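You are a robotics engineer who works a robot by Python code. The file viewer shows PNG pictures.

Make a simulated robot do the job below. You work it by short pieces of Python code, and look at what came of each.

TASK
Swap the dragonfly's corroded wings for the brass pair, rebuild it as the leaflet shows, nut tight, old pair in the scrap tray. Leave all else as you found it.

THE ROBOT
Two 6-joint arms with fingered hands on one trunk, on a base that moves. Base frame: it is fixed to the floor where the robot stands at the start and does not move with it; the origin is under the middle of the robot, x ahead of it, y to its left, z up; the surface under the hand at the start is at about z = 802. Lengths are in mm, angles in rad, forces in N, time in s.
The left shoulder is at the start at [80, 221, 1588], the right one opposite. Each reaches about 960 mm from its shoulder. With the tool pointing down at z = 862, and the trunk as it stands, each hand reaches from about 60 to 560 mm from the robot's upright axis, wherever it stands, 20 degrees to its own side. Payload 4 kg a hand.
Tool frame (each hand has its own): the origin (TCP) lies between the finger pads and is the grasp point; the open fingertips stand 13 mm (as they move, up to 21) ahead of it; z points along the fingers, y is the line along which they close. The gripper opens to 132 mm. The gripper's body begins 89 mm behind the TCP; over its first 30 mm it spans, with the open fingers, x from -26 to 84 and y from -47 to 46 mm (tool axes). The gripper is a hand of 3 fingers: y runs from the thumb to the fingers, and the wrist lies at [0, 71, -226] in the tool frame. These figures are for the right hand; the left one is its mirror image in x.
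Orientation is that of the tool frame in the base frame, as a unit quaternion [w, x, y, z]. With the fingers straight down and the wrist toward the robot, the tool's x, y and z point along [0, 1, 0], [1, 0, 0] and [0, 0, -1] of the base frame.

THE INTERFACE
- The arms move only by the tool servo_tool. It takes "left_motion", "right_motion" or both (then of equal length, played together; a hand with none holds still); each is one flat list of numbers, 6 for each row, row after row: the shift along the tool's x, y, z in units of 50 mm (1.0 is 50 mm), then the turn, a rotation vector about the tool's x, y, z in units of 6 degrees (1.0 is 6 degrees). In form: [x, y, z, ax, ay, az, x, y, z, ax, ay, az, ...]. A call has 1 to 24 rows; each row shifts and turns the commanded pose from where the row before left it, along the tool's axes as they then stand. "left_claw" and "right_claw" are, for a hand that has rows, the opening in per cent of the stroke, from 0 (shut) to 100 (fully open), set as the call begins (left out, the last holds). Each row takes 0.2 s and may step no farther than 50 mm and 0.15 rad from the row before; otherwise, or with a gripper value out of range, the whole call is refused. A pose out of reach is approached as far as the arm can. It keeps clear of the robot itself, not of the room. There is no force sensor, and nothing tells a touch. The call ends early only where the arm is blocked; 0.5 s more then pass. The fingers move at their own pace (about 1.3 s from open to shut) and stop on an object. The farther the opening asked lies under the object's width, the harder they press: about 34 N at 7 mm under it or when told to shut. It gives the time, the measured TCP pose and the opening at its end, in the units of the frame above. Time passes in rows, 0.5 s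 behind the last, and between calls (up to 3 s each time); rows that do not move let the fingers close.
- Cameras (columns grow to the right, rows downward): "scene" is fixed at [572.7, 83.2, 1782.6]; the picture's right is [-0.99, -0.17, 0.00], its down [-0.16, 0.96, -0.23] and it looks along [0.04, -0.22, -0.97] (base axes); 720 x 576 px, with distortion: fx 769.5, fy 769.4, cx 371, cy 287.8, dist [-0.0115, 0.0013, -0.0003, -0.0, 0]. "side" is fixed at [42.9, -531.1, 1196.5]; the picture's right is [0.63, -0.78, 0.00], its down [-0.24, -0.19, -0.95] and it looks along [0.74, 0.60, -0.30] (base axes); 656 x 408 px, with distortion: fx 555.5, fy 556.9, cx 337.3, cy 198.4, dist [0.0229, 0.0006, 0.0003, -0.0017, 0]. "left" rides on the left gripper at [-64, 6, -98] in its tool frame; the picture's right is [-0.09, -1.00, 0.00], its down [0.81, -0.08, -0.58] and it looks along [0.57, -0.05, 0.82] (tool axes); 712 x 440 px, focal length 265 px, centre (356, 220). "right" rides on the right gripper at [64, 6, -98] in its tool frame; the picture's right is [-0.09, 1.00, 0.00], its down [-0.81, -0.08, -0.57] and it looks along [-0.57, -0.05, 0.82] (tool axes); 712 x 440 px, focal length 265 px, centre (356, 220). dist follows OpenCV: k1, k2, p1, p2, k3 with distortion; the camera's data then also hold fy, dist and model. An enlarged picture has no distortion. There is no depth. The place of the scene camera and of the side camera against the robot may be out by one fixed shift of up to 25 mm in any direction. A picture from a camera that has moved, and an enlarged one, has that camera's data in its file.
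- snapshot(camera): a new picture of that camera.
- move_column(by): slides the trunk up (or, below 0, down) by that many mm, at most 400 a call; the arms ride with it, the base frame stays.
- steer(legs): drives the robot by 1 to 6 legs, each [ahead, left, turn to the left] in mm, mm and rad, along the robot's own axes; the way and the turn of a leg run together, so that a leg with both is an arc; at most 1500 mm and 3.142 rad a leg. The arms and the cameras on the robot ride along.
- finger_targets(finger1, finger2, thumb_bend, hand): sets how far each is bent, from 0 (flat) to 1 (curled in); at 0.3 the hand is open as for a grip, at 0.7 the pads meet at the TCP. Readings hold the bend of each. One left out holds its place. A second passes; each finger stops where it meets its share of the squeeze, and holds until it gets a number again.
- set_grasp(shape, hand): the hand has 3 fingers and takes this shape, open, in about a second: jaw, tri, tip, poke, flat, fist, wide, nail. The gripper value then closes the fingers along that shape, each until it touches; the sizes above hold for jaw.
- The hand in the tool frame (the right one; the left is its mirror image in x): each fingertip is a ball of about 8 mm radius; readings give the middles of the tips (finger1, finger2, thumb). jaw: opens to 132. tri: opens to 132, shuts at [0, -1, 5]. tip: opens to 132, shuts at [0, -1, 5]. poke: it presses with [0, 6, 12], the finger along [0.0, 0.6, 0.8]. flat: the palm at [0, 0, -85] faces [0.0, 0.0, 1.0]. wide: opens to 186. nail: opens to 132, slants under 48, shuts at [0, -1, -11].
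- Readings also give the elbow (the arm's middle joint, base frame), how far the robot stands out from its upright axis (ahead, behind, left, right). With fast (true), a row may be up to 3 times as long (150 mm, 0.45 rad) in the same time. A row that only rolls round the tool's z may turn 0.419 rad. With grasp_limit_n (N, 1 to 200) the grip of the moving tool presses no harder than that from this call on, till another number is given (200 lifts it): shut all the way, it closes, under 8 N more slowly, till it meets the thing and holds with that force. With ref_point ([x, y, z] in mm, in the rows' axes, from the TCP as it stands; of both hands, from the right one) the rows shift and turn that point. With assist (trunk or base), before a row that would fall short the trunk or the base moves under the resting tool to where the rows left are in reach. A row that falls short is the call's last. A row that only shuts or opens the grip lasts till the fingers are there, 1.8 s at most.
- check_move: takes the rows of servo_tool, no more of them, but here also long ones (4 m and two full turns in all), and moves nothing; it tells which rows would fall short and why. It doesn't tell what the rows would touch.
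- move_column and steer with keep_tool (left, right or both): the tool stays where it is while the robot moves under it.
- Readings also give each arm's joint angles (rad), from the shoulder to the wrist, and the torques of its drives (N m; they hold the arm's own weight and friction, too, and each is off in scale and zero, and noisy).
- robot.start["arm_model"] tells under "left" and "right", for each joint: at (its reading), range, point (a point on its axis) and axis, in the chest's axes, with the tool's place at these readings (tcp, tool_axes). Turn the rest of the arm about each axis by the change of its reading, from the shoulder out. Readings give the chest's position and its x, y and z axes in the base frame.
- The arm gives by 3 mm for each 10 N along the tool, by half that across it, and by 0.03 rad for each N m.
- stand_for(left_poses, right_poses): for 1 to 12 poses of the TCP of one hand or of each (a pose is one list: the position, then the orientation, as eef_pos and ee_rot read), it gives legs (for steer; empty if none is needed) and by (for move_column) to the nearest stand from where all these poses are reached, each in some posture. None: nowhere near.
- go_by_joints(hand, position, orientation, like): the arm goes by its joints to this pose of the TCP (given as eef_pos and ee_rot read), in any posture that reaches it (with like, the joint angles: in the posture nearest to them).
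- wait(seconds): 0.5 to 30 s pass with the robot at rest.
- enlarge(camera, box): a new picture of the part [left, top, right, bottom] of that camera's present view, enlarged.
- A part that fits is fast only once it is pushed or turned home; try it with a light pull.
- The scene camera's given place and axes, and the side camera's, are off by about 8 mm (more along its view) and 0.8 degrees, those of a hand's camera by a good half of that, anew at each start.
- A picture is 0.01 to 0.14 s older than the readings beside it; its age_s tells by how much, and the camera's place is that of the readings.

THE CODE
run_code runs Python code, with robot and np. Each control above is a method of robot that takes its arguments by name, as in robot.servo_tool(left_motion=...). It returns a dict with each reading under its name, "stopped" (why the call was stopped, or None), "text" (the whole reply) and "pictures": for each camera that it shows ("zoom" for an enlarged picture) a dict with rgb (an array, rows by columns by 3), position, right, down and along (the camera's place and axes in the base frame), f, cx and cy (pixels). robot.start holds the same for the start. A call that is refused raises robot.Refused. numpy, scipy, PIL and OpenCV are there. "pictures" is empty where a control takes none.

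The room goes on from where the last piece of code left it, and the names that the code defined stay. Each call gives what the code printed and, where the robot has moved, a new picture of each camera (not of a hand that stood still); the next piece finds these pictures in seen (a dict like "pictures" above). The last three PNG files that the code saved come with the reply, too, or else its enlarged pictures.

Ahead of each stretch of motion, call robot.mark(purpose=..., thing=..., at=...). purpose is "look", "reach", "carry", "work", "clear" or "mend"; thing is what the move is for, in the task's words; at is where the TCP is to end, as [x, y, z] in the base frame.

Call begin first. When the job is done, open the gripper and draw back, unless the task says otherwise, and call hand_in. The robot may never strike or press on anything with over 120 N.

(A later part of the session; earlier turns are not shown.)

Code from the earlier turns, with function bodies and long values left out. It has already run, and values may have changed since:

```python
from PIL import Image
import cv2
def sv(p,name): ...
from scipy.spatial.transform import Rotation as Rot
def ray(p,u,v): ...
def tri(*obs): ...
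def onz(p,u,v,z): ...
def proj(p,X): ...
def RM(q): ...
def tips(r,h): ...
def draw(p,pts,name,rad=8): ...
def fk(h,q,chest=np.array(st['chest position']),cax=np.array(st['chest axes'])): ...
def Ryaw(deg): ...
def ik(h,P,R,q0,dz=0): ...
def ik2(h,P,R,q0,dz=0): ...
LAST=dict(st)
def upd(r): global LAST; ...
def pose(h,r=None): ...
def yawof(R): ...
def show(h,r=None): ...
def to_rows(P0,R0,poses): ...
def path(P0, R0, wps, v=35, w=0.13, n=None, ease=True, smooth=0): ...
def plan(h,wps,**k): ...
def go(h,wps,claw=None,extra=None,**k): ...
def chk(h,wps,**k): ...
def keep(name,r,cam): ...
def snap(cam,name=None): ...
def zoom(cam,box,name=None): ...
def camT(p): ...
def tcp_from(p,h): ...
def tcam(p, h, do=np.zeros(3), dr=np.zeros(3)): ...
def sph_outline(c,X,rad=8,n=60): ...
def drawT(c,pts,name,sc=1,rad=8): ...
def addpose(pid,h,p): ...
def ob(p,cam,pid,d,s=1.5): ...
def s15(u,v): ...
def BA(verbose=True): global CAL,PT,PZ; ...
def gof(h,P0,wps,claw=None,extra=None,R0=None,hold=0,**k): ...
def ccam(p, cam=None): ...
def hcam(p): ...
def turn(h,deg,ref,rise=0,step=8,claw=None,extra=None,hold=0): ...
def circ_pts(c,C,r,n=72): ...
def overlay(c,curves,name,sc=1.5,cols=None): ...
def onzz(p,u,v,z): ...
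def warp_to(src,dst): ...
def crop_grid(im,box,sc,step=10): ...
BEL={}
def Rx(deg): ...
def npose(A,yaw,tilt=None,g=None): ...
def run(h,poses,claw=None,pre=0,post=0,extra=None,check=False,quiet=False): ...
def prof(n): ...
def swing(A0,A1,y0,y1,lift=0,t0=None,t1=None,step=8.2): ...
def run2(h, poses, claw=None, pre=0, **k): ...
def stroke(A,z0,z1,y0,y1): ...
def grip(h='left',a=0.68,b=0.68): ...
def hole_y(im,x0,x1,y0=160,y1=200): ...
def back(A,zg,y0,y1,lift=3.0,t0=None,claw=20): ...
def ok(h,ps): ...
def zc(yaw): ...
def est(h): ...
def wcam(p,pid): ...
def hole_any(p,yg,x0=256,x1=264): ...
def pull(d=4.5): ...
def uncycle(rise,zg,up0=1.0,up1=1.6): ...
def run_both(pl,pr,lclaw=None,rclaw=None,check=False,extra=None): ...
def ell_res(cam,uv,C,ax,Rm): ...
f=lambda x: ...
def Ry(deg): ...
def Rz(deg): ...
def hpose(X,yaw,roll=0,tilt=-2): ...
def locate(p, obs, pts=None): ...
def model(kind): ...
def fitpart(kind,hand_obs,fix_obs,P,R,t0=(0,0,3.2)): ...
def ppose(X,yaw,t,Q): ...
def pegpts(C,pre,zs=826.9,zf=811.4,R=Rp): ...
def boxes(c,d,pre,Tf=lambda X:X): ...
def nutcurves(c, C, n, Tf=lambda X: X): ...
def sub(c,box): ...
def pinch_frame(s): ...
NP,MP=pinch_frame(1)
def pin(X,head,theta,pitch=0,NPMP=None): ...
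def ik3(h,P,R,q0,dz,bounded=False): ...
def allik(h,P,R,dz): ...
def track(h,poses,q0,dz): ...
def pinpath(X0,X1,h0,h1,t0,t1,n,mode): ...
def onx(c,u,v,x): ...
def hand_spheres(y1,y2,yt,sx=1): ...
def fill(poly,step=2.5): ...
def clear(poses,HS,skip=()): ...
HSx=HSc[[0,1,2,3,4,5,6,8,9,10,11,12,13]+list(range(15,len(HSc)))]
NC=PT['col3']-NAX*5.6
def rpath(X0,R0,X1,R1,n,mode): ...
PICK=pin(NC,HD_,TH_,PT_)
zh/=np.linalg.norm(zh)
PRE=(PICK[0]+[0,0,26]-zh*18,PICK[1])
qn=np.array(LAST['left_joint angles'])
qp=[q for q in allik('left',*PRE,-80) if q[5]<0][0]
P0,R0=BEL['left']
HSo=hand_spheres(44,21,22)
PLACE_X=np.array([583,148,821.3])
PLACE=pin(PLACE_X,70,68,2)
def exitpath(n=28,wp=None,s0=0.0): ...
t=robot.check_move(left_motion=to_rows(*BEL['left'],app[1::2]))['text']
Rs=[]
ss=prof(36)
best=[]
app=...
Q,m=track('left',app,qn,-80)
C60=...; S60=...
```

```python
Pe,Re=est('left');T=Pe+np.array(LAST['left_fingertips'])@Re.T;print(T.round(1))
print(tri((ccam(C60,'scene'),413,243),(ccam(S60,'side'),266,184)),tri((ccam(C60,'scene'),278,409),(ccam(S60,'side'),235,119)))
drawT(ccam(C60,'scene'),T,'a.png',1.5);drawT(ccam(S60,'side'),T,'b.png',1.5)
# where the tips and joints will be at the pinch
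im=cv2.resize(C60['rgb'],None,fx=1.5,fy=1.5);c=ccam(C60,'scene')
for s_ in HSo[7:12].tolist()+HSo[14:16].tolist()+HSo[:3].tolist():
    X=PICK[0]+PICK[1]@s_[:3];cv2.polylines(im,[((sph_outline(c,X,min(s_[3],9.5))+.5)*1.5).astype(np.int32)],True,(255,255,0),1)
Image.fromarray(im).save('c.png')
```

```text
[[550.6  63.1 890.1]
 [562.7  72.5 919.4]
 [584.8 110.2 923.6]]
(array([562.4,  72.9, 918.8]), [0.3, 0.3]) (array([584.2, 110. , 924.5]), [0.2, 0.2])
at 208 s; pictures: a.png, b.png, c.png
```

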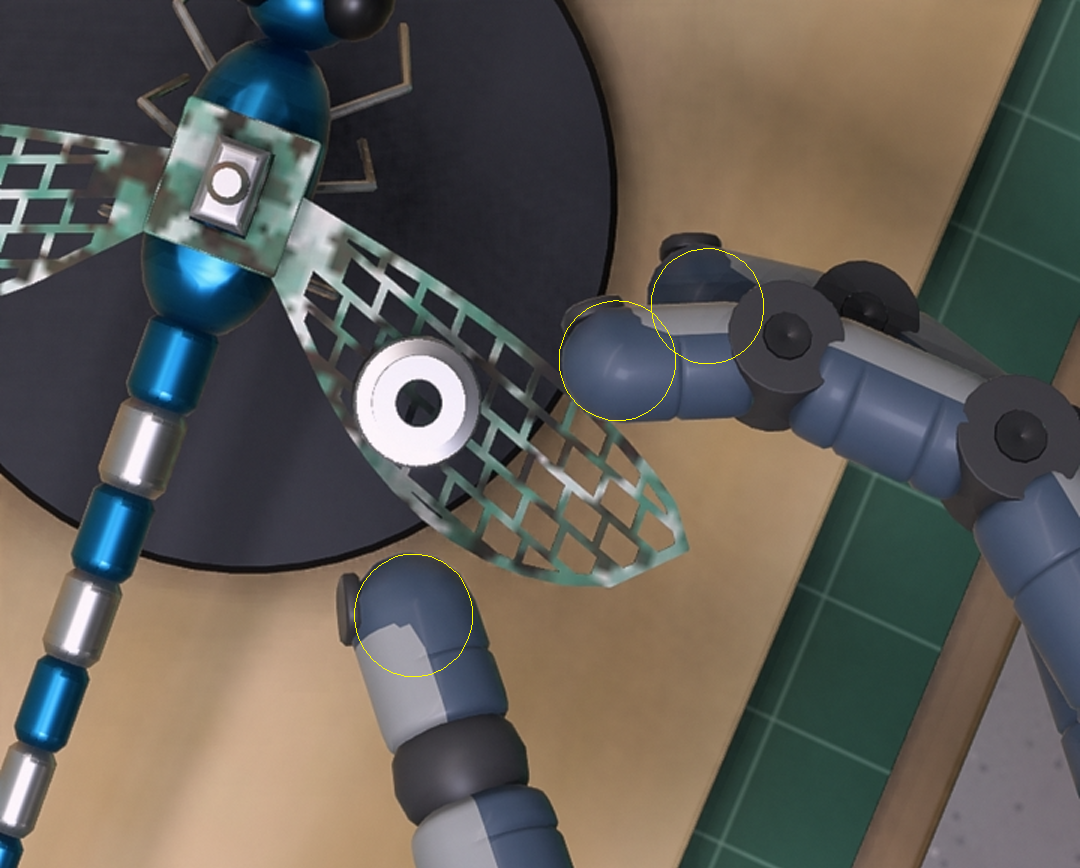

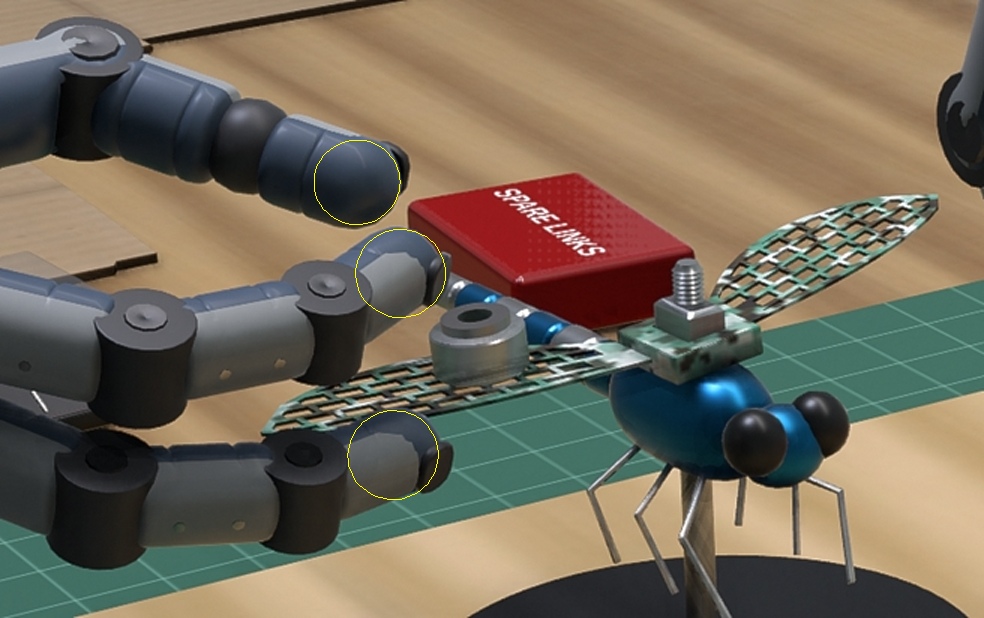

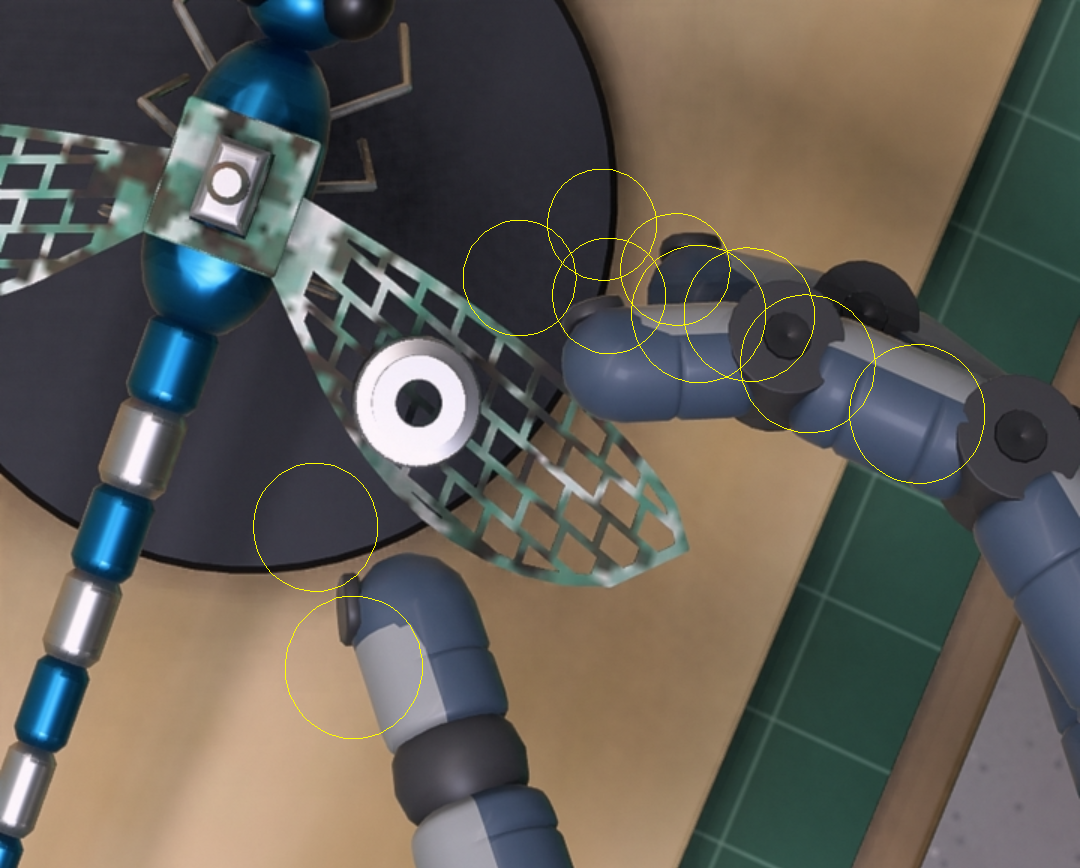

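```python
BEL['left']=(Pe+[-0.4,0.1,0.1],Re)
Pt=PICK[0]+[0,0,0.5]
ps=path(*BEL['left'],[(Pt+[0,0,10]-zh*3,PICK[1]),(Pt,PICK[1])],v=5,smooth=1)
run('left',ps,post=1)
C61=zoom('scene',[335,435,415,510]);S61=zoom('side',[205,195,270,245]);L61=zoom('left',[270,150,430,270],'c.png')
Pe,Re=est('left');T=Pe+np.array(LAST['left_fingertips'])@Re.T;print(T.round(1),(Pe-Pt).round(1))
drawT(ccam(C61,'scene'),T,'a.png',1.2);drawT(ccam(S61,'side'),T,'b.png',1.5)
```

```text
left [586.1  86.6 891.8] yaw -124.36 z-axis [ 0.8427 -0.5222 -0.1315] w 52.6 tips [[-11.9, 44.2, 4.3], [11.4, 20.7, 5.6], [0.7, -21.8, 4.1]] q [-0.258, -0.016, 0.0, 0.949, -2.637, -0.819, 0.831] tq [-0.35, 9.02, 0.15, 6.25, -0.24, -0.98, 0.13] t 210.5 trunk [-760.0, 80.0]
   belief [585.3  86.7 891.7] err [ 0.8 -0.1  0.1]
[[566.3  54.  865.9]
 [578.5  63.7 895.1]
 [600.6 101.4 898.9]] [ 0.2 -0.   0.1]
at 211 s; pictures: scene, left, side, c.png, a.png, b.png
```

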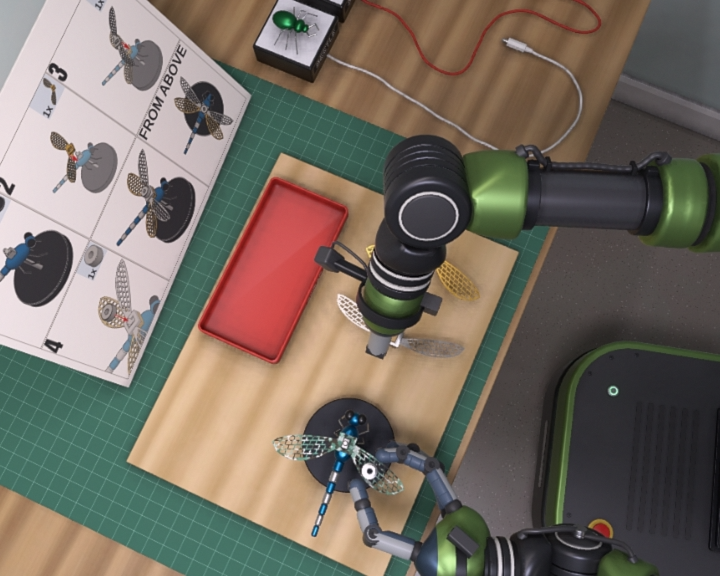

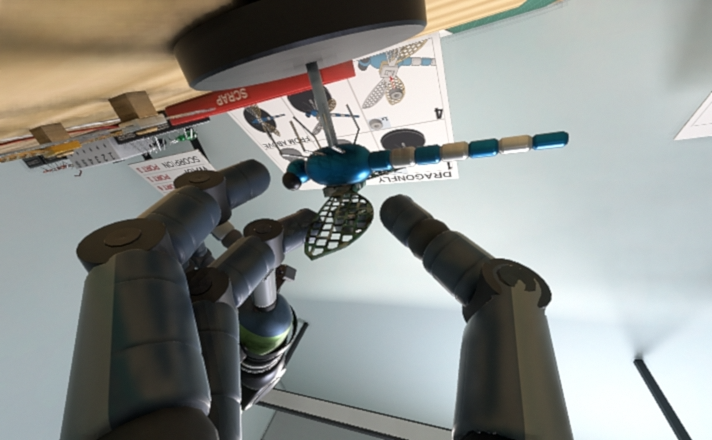

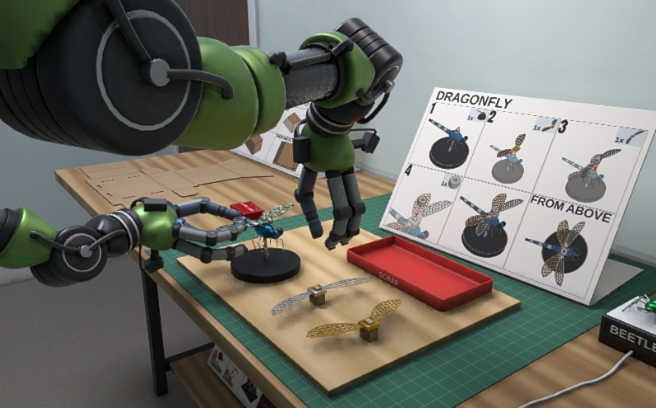

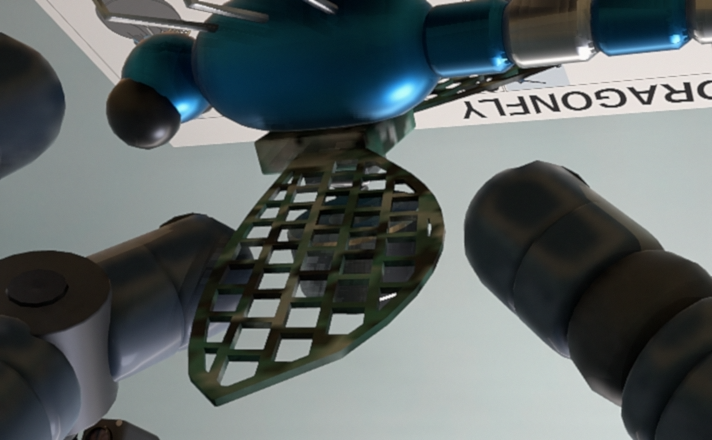

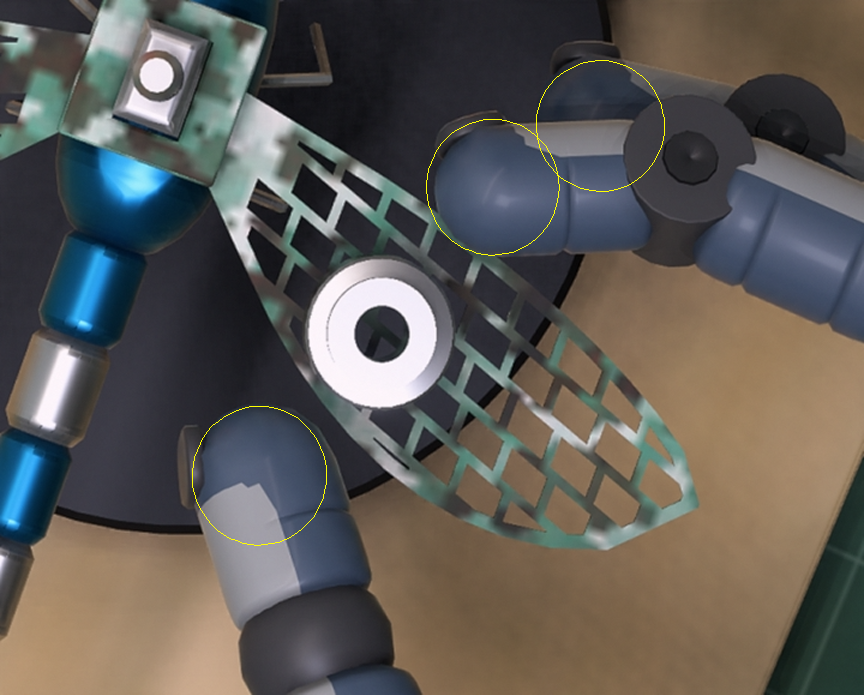

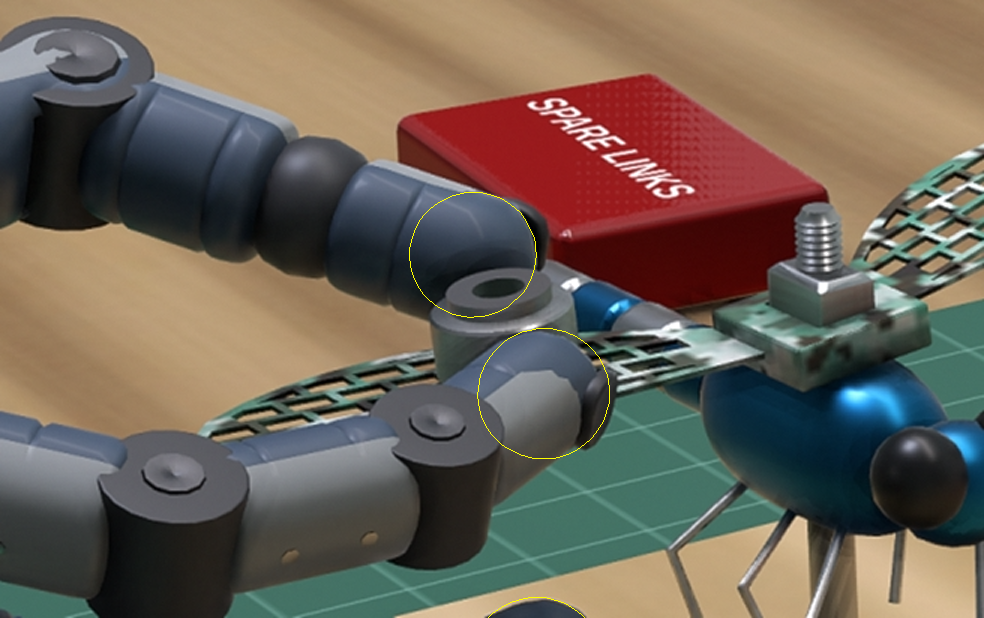

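```python
r=upd(robot.finger_targets(finger2=0.672,thumb_bend=0.672,hand='left'));show('left');print(LAST['left_bend'])
C62=zoom('scene',[335,435,415,510],'a.png');S62=zoom('side',[205,195,270,245],'b.png');L62=zoom('left',[270,150,430,270],'c.png')
```

```text
left [586.4  86.4 892. ] yaw -124.36 z-axis [ 0.8427 -0.5222 -0.1315] w 44.1 tips [[-11.9, 44.2, 4.3], [11.0, 13.3, 5.6], [-0.5, -14.1, 2.5]] q [-0.258, -0.016, 0.0, 0.949, -2.637, -0.819, 0.831] tq [0.07, 7.86, 0.12, 5.62, -0.22, -0.76, 0.09] t 212.0 trunk [-760.0, 80.0]
[0.48, 0.66, 0.66]
at 212 s; pictures: scene, left, side, a.png, b.png, c.png
```

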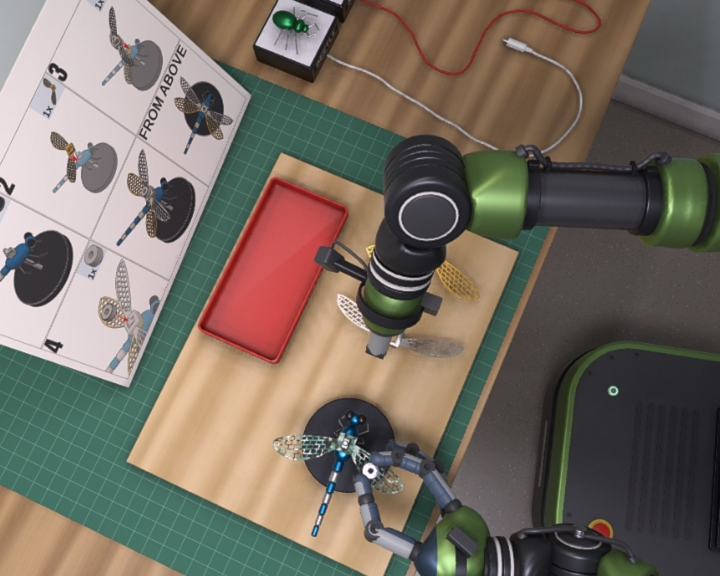

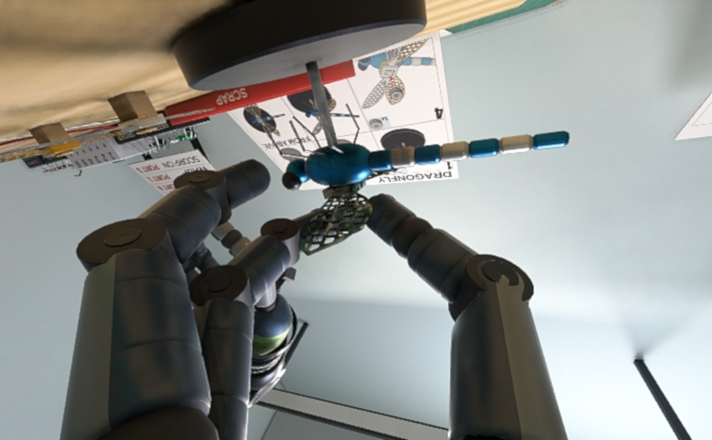

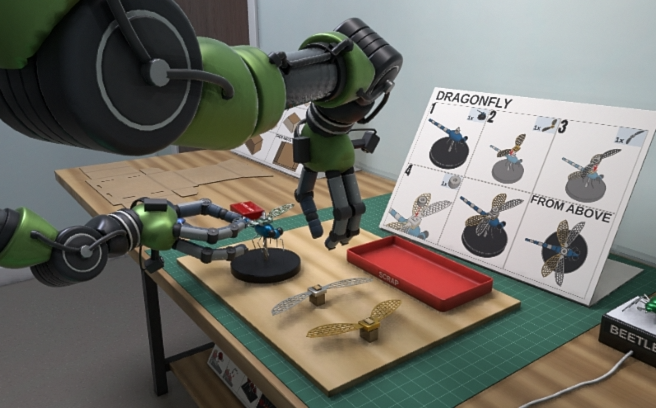

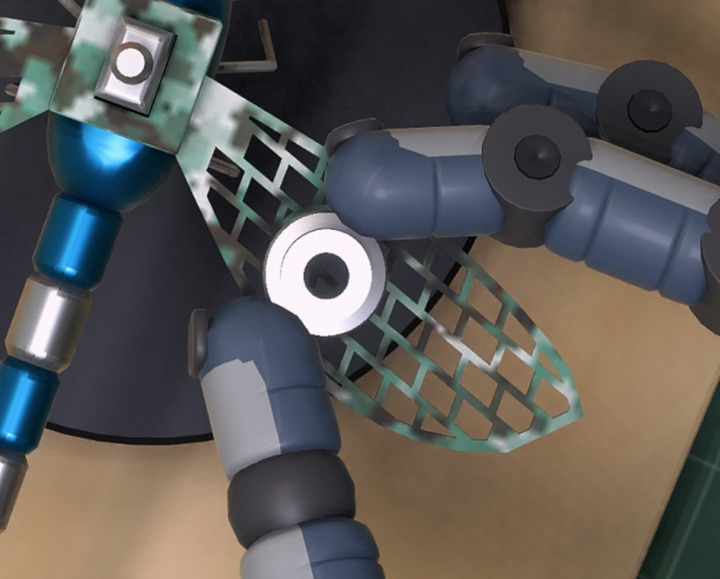

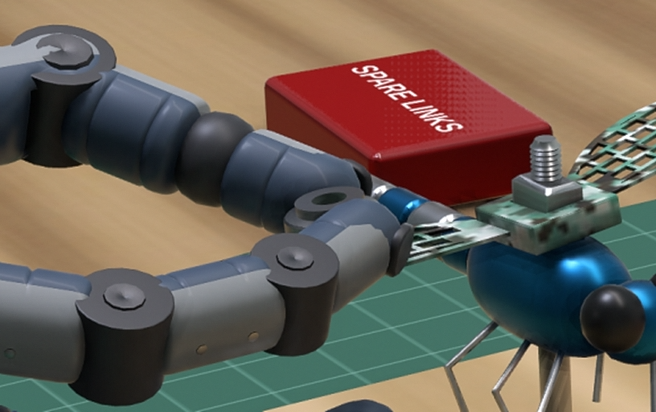

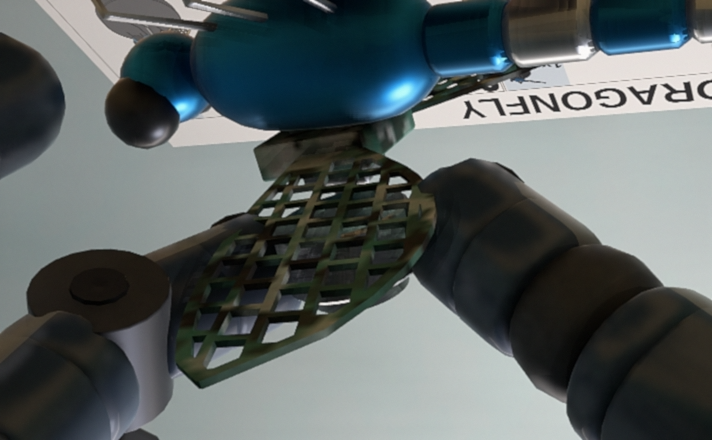

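```python
P,R=BEL['left']
robot.mark(purpose='mend',thing='nut',at=PLACE[0].round(1).tolist())
run('left',[(P+[0,0,d],R) for d in (1.5,3.5,6)],post=2);print(LAST['left_bend'])
C63=zoom('scene',[335,435,415,510],'a.png');S63=zoom('side',[205,195,270,245],'b.png');L63=zoom('left',[270,150,430,270],'c.png')
```

```text
left [586.9  85.2 898.4] yaw -124.36 z-axis [ 0.8427 -0.5222 -0.1315] w 44.2 tips [[-11.9, 44.2, 4.3], [11.0, 13.3, 5.6], [0.7, -14.9, 1.9]] q [-0.258, -0.031, 0.0, 0.993, -2.623, -0.794, 0.81] tq [0.1, 8.66, 0.08, 6.71, -0.14, -0.88, 0.1] t 213.2 trunk [-760.0, 80.0]
   belief [585.3  86.7 897.7] err [ 1.6 -1.5  0.7]
[0.48, 0.66, 0.66]
at 213 s; pictures: scene, left, side, a.png, b.png, c.png
```

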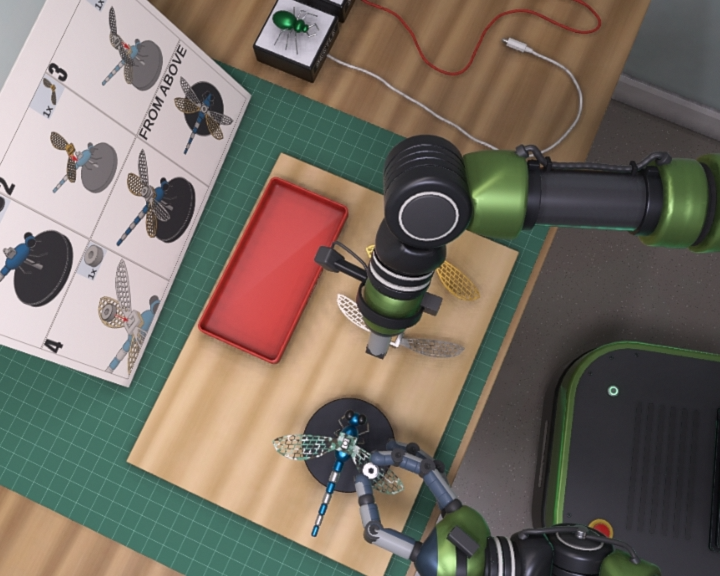

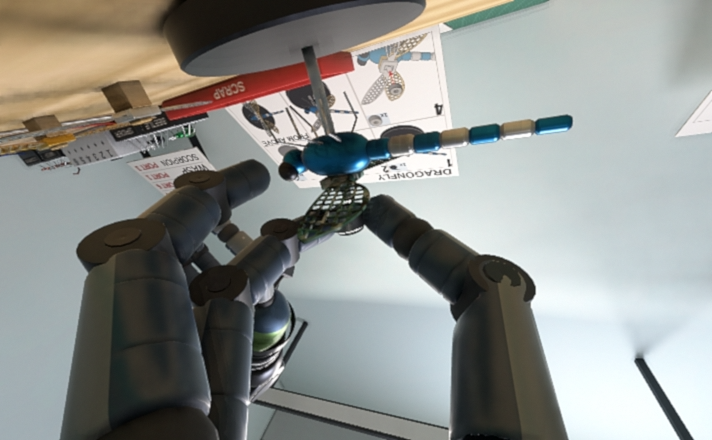

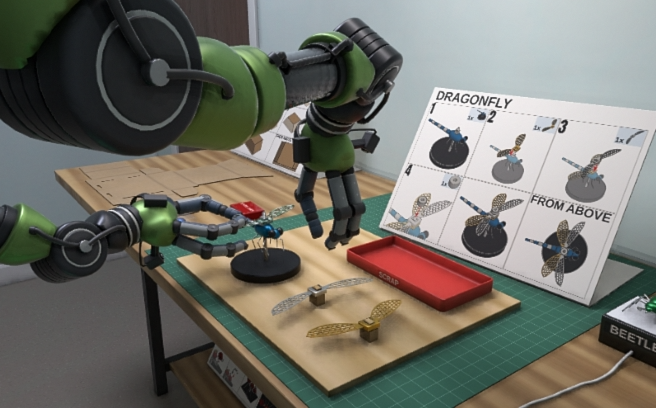

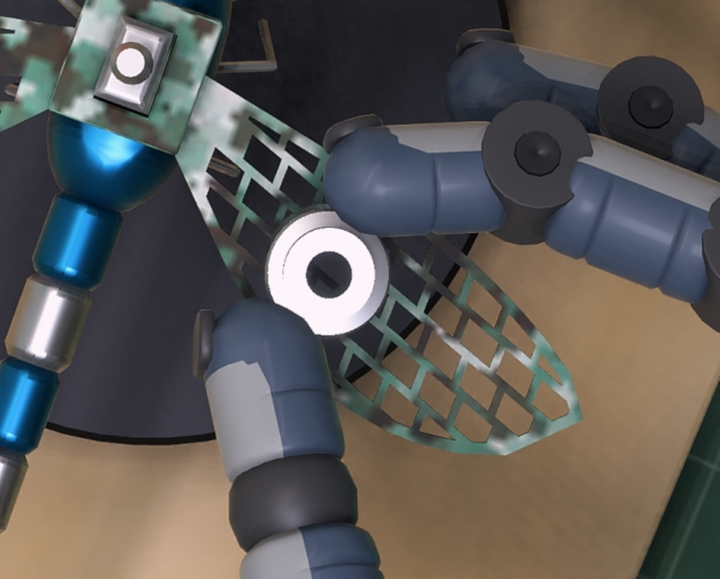

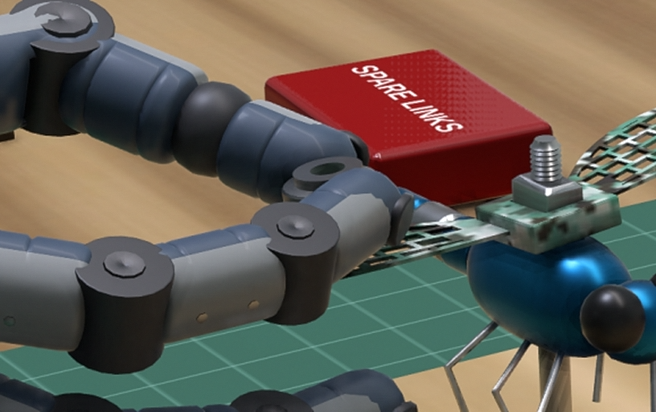

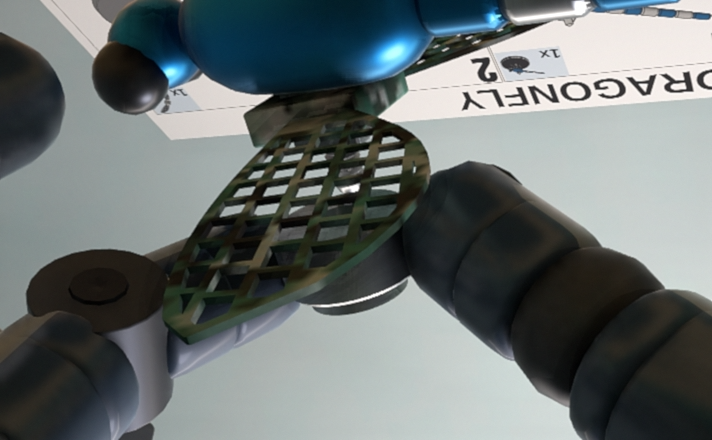

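```python
r=upd(robot.wait(seconds=2));show('left')
C64=zoom('scene',[335,435,415,510]);L64=zoom('left',[270,150,430,270])
a=C63['rgb'][100:430,170:500];b=C64['rgb'][100:430,170:500]
Image.fromarray(cv2.resize(np.hstack([a,b,np.clip(128+2*(b.astype(int)-a),0,255).astype(np.uint8)]),None,fx=1.5,fy=1.5)).save('a.png')
a=L63['rgb'][130:400,150:600];b=L64['rgb'][130:400,150:600]
Image.fromarray(np.hstack([a,b,np.clip(128+2*(b.astype(int)-a),0,255).astype(np.uint8)])).save('b.png')
```

```text
left [586.8  85.2 898.4] yaw -124.36 z-axis [ 0.8427 -0.5222 -0.1315] w 44.2 tips [[-11.9, 44.2, 4.3], [11.0, 13.3, 5.6], [0.7, -14.9, 1.9]] q [-0.258, -0.031, 0.0, 0.993, -2.623, -0.794, 0.81] tq [0.4, 8.79, 0.3, 6.7, -0.2, -0.95, 0.15] t 215.2 trunk [-760.0, 80.0]
at 215 s; pictures: scene, side, a.png, b.png
```

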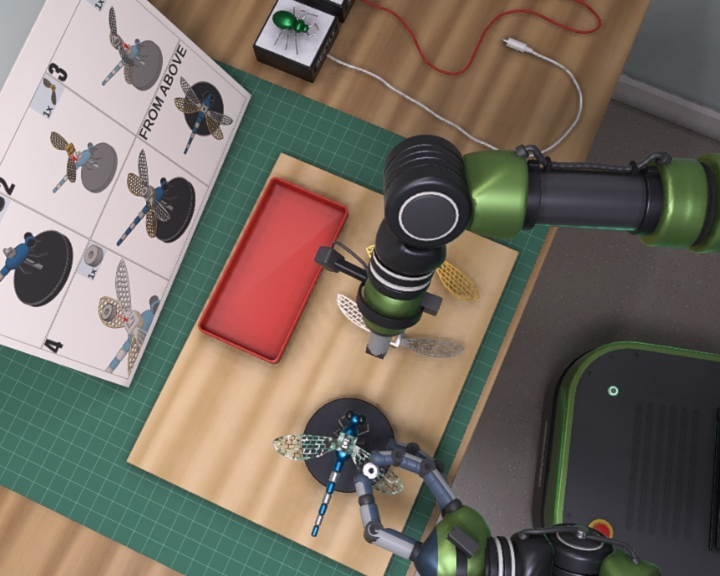

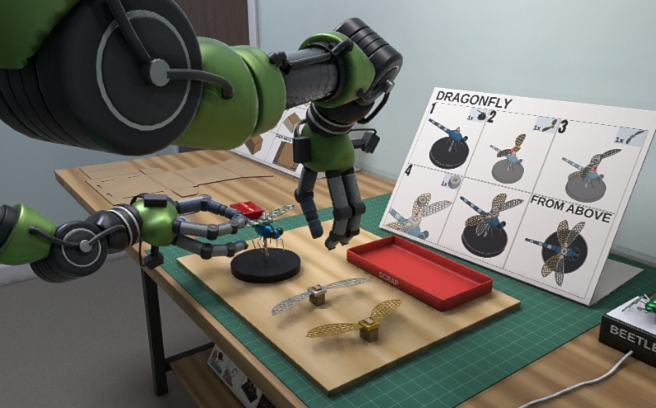

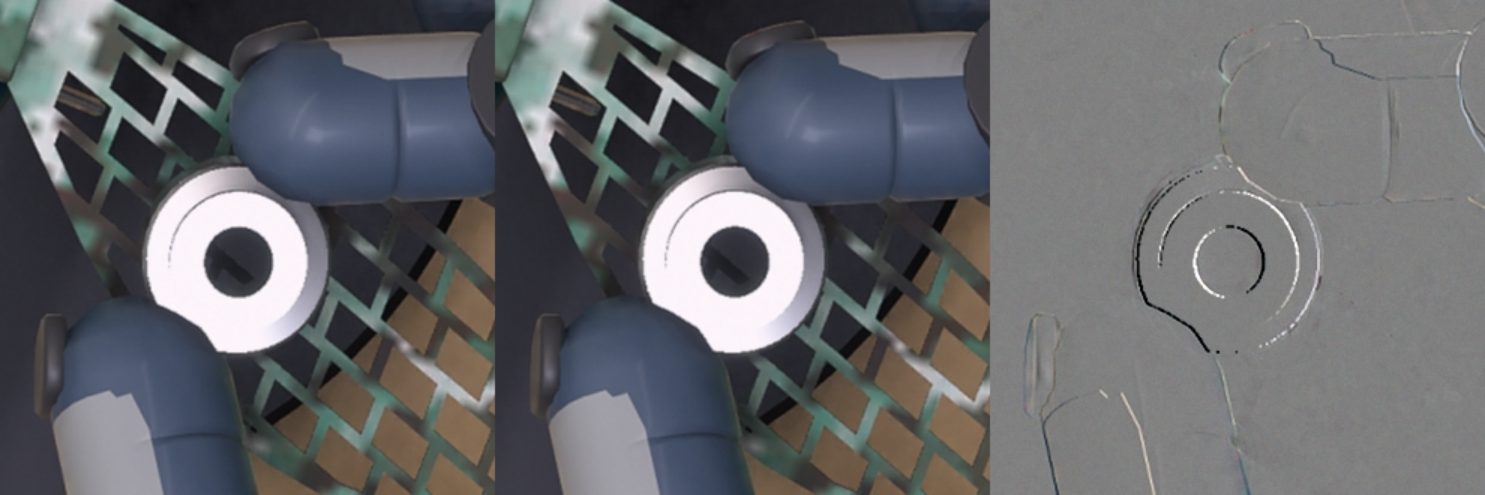

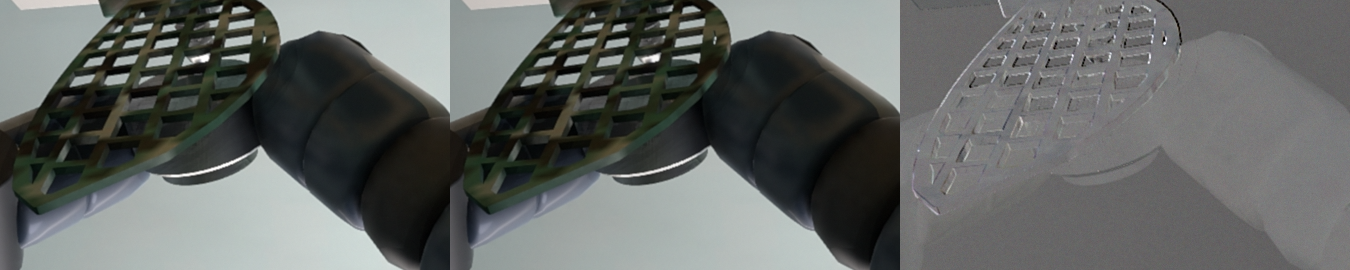

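```python
BEL['left']=est('left');P,R=BEL['left'];X0=P+R@NP;print(X0)
rv=Rot.from_matrix(R.T@PLACE[1]).as_rotvec();rv=rv*(1-2*np.pi/np.linalg.norm(rv));print(np.degrees(np.linalg.norm(rv)),rv)
wp=[(0,X0),(.13,NC+[-11,13,24]),(.35,[572,138,914]),(.6,[580,148,888]),(.82,[583,148,850]),(1,PLACE_X+[0,0,10])]
n=30;XS=np.array([[np.interp(s,[w[0] for w in wp],[w[1][k] for w in wp]) for k in range(3)] for s in np.linspace(0,1,n+1)])
for _ in range(2): XS[1:-1]=.25*XS[:-2]+.5*XS[1:-1]+.25*XS[2:]
wt=np.r_[0,.3,.7,np.ones(n-6),.7,.3,0];fr=np.cumsum(wt)/wt.sum();ex=[]
for X,f_ in zip(XS[1:],fr):
    Ri=R@Rot.from_rotvec(rv*f_).as_matrix();ex.append((X-Ri@NP,Ri))
Q,m=track('left',ex,LAST['left_joint angles'],-80);print({a:float(b) for a,b in m.items()},clear(ex,HSx),max(Rot.from_matrix(a[1].T@b[1]).magnitude() for a,b in zip(ex,ex[1:])))
print(clear(ex[3:],HSx));print(Q[::3].round(2))
good=ok('left',ex)
```

```text
[590.48266559  82.12528671 903.4718011 ]
180.35086020339082 [ 0.49178174  0.1904971  -3.10322084]
{'cost': 0.0, 'margin': 0.23, 'sing': 0.4, 'elb': 1.03, 'step': 0.24} {'wingR': (9.4, 0, 8), 'wingL': (41.6, 0, 18), 'body': (18.9, 25, 6), 'disc': (21.9, 29, 18), 'board': (10.8, 29, 17)} 0.12106601228281506
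{'wingR': (12.3, 0, 0), 'wingL': (57.7, 0, 18), 'body': (18.9, 22, 6), 'disc': (21.9, 26, 18), 'board': (10.8, 26, 17)}
[[-0.24 -0.04  0.    1.03 -2.63 -0.77  0.81]
 [-0.26 -0.12  0.    1.18 -2.36 -0.64  0.76]
 [-0.25 -0.17  0.    1.3  -1.9  -0.5   0.64]
 [-0.21 -0.2   0.    1.4  -1.28 -0.41  0.32]
 [-0.17 -0.2   0.    1.45 -0.61 -0.44 -0.04]
 [-0.12 -0.18  0.    1.47 -0.08 -0.55 -0.27]
 [-0.05 -0.15  0.    1.45  0.31 -0.69 -0.35]
 [ 0.02 -0.11  0.    1.37  0.63 -0.82 -0.36]
 [ 0.09 -0.05  0.    1.26  0.92 -0.96 -0.33]
 [ 0.15  0.01  0.    1.13  1.15 -1.07 -0.28]]
every row is in reach
at 215 s; pictures: scene, side
```

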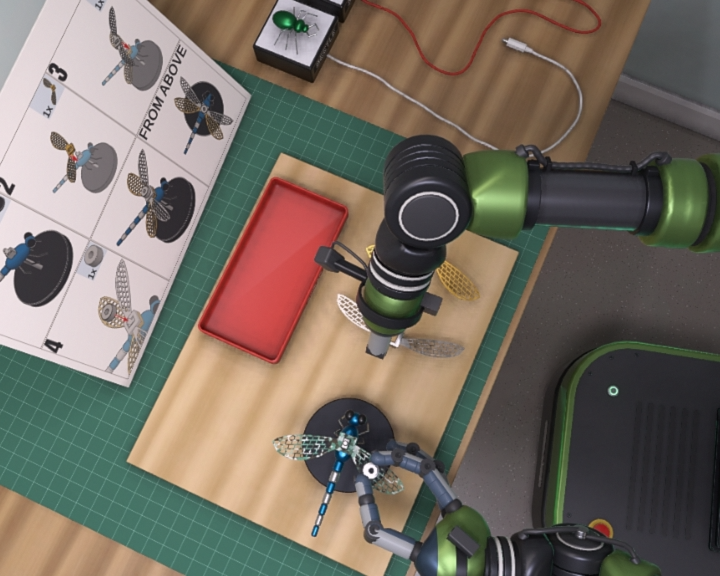

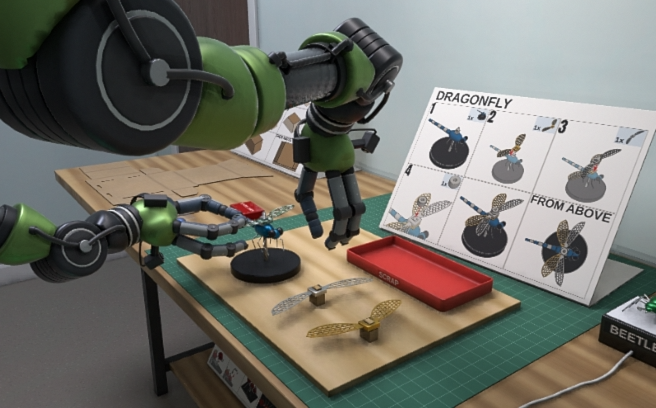

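```python
run('left',ex[:20])
L65=zoom('left',[270,150,430,270])
e=est('left');print('mid err',(e[0]-BEL['left'][0]).round(1),Rot.from_matrix(BEL['left'][1].T@e[1]).as_rotvec(degrees=True).round(2))
if np.linalg.norm(e[0]-BEL['left'][0])<8 and not LAST['stopped']:
    BEL['left']=e;run('left',ex[20:],post=1)
L66=zoom('left',[270,150,430,270]);Image.fromarray(np.hstack([L65['rgb'],L66['rgb']])).save('a.png')
S66=zoom('side',[170,215,250,280],'b.png');C66=zoom('scene',[320,470,420,560],'c.png')
```

```text
left [574.9 143.  880.4] yaw 26.97 z-axis [ 0.9353 -0.2618 -0.2379] w 44.1 tips [[-11.9, 44.2, 4.3], [11.0, 13.3, 5.6], [0.0, -12.7, 2.4]] q [-0.028, -0.147, 0.0, 1.436, 0.426, -0.731, -0.365] tq [0.55, 7.88, 0.13, 7.37, 0.31, 0.53, -0.14] t 219.7 trunk [-760.0, 80.0]
   belief [575.5 143.5 879.3] err [-0.6 -0.5  1.1]
mid err [-0.7  0.   0.4] [ 0.2  -0.08 -0.03]
left [579.4 147.9 838.6] yaw 63.34 z-axis [ 0.8822 -0.2885 -0.372 ] w 44.1 tips [[-11.9, 44.2, 4.3], [11.0, 13.3, 5.6], [0.0, -12.7, 2.4]] q [0.152, 0.016, 0.0, 1.091, 1.19, -1.066, -0.305] tq [-0.19, 9.17, 0.08, 6.38, 0.79, -0.1, -0.18] t 222.1 trunk [-760.0, 80.0]
   belief [580.5 147.  838.3] err [-1.1  0.9  0.3]
at 222 s; pictures: scene, left, side, a.png, b.png, c.png
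```

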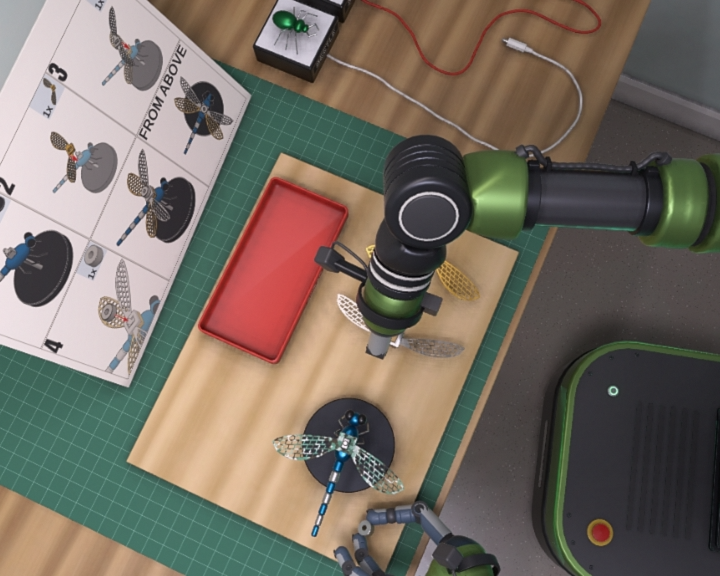

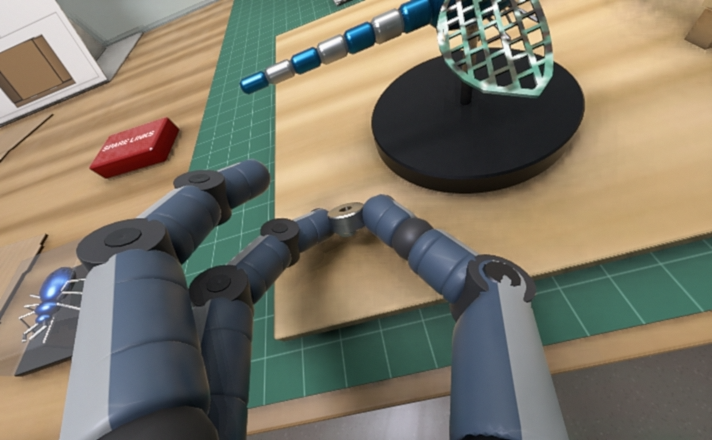

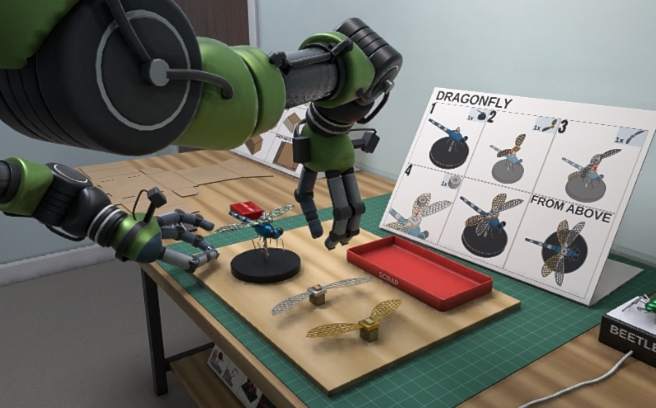

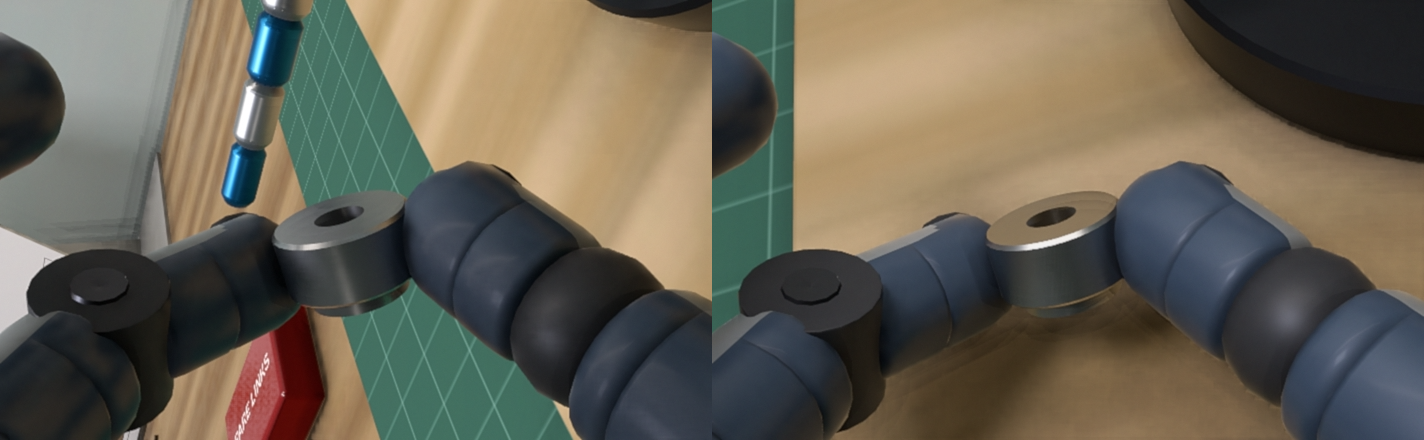

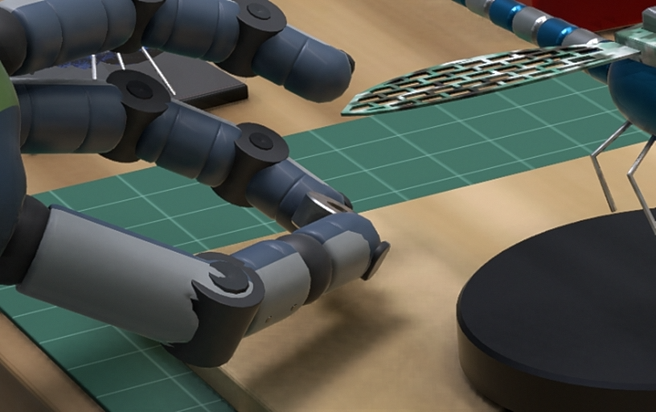

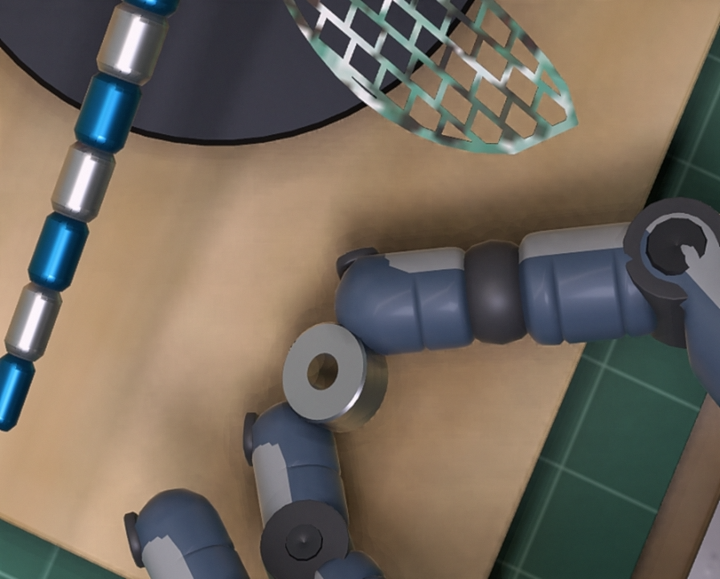

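```python
p=snap('left','a.png'); p2=zoom('left',[270,140,440,290],'b.png'); p3=zoom('scene',[320,470,420,560],'c.png')
show('left'); print({k:v for k,v in LAST.items() if 'finger' in k or 'bend' in k})
print(NP,MP)
```

```text
left [579.4 147.9 838.6] yaw 63.34 z-axis [ 0.8822 -0.2885 -0.372 ] w 44.1 tips [[-11.9, 44.2, 4.3], [11.0, 13.3, 5.6], [0.0, -12.7, 2.4]] q [0.152, 0.016, 0.0, 1.091, 1.19, -1.066, -0.305] tq [-0.19, 9.17, 0.08, 6.38, 0.79, -0.1, -0.18] t 222.1 trunk [-760.0, 80.0]
{'left_bend': [0.48, 0.66, 0.66], 'left_fingertips': [[-11.9, 44.2, 4.3], [11.0, 13.3, 5.6], [0.0, -12.7, 2.4]], 'right_bend': [0.62, 0.62, 0.61], 'right_fingertips': [[12.2, 20.7, 5.0], [-11.7, 21.1, 6.0], [0.4, -21.4, 4.0]]}
[ 6.   -0.5   4.55] [[ 0.91863334  0.39485222 -0.01430096]
 [-0.39511111  0.91803141 -0.03324974]
 [ 0.          0.03619479  0.99934475]]
at 222 s; pictures: a.png, b.png, c.png
```

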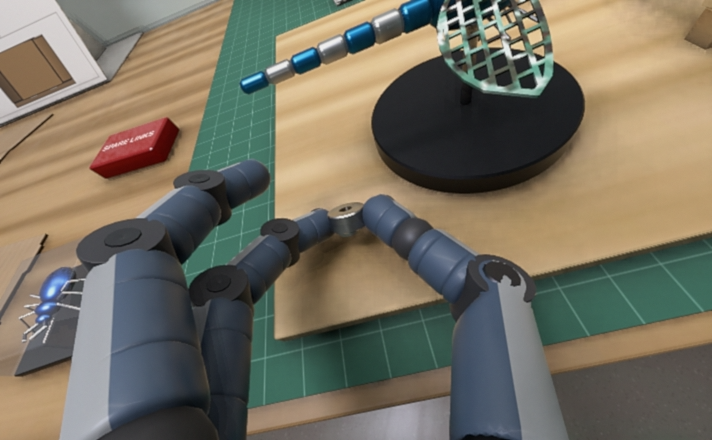

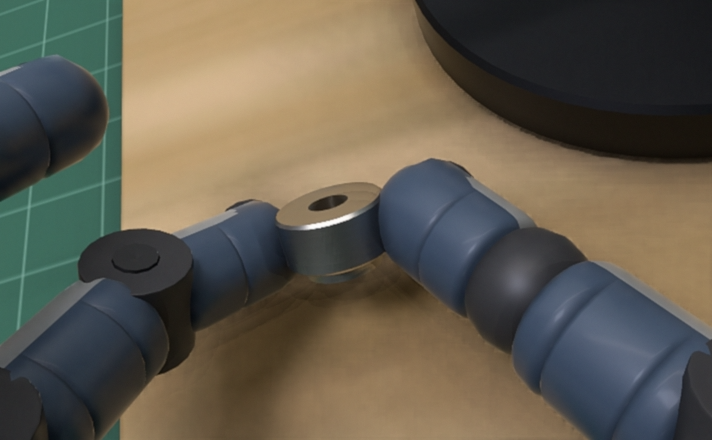

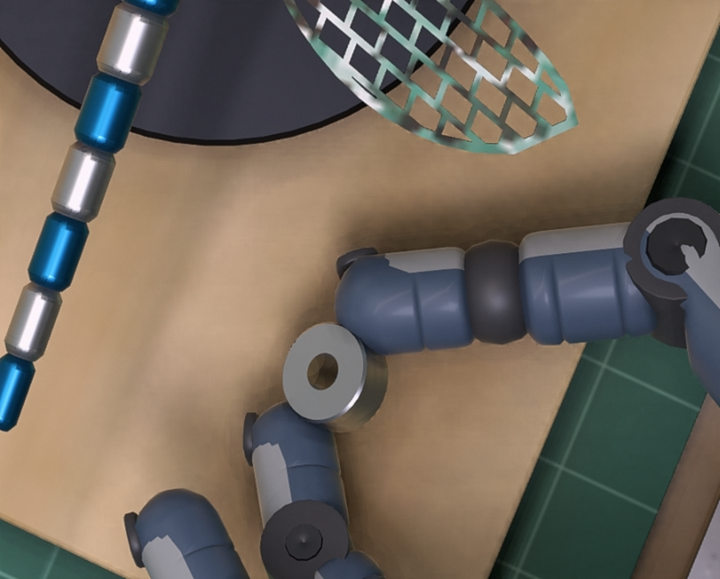

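```python
P,R=PLACE
P=P+np.array([0,0,-0.5])
robot.mark(purpose='carry',thing='nut',at=P.tolist())
ps=path(*BEL['left'],[(P,R)],n=3)
r=run('left',ps)
p2=zoom('left',[270,140,440,290],'b.png'); p3=zoom('scene',[340,490,400,545],'c.png'); p4=zoom('side',[150,200,270,300],'a.png')
```

```text
left [580.  146.5 826.5] yaw 63.34 z-axis [ 0.8822 -0.2885 -0.372 ] w 44.1 tips [[-11.9, 44.2, 4.3], [11.0, 13.3, 5.6], [0.0, -12.7, 2.4]] q [0.152, 0.037, 0.0, 1.03, 1.211, -1.051, -0.349] tq [0.49, 10.25, 0.13, 6.06, 0.68, -0.13, -0.23] t 223.1 trunk [-760.0, 80.0]
   belief [580.5 147.  827.8] err [-0.5 -0.5 -1.3]
at 223 s; pictures: scene, left, side, b.png, c.png, a.png
```

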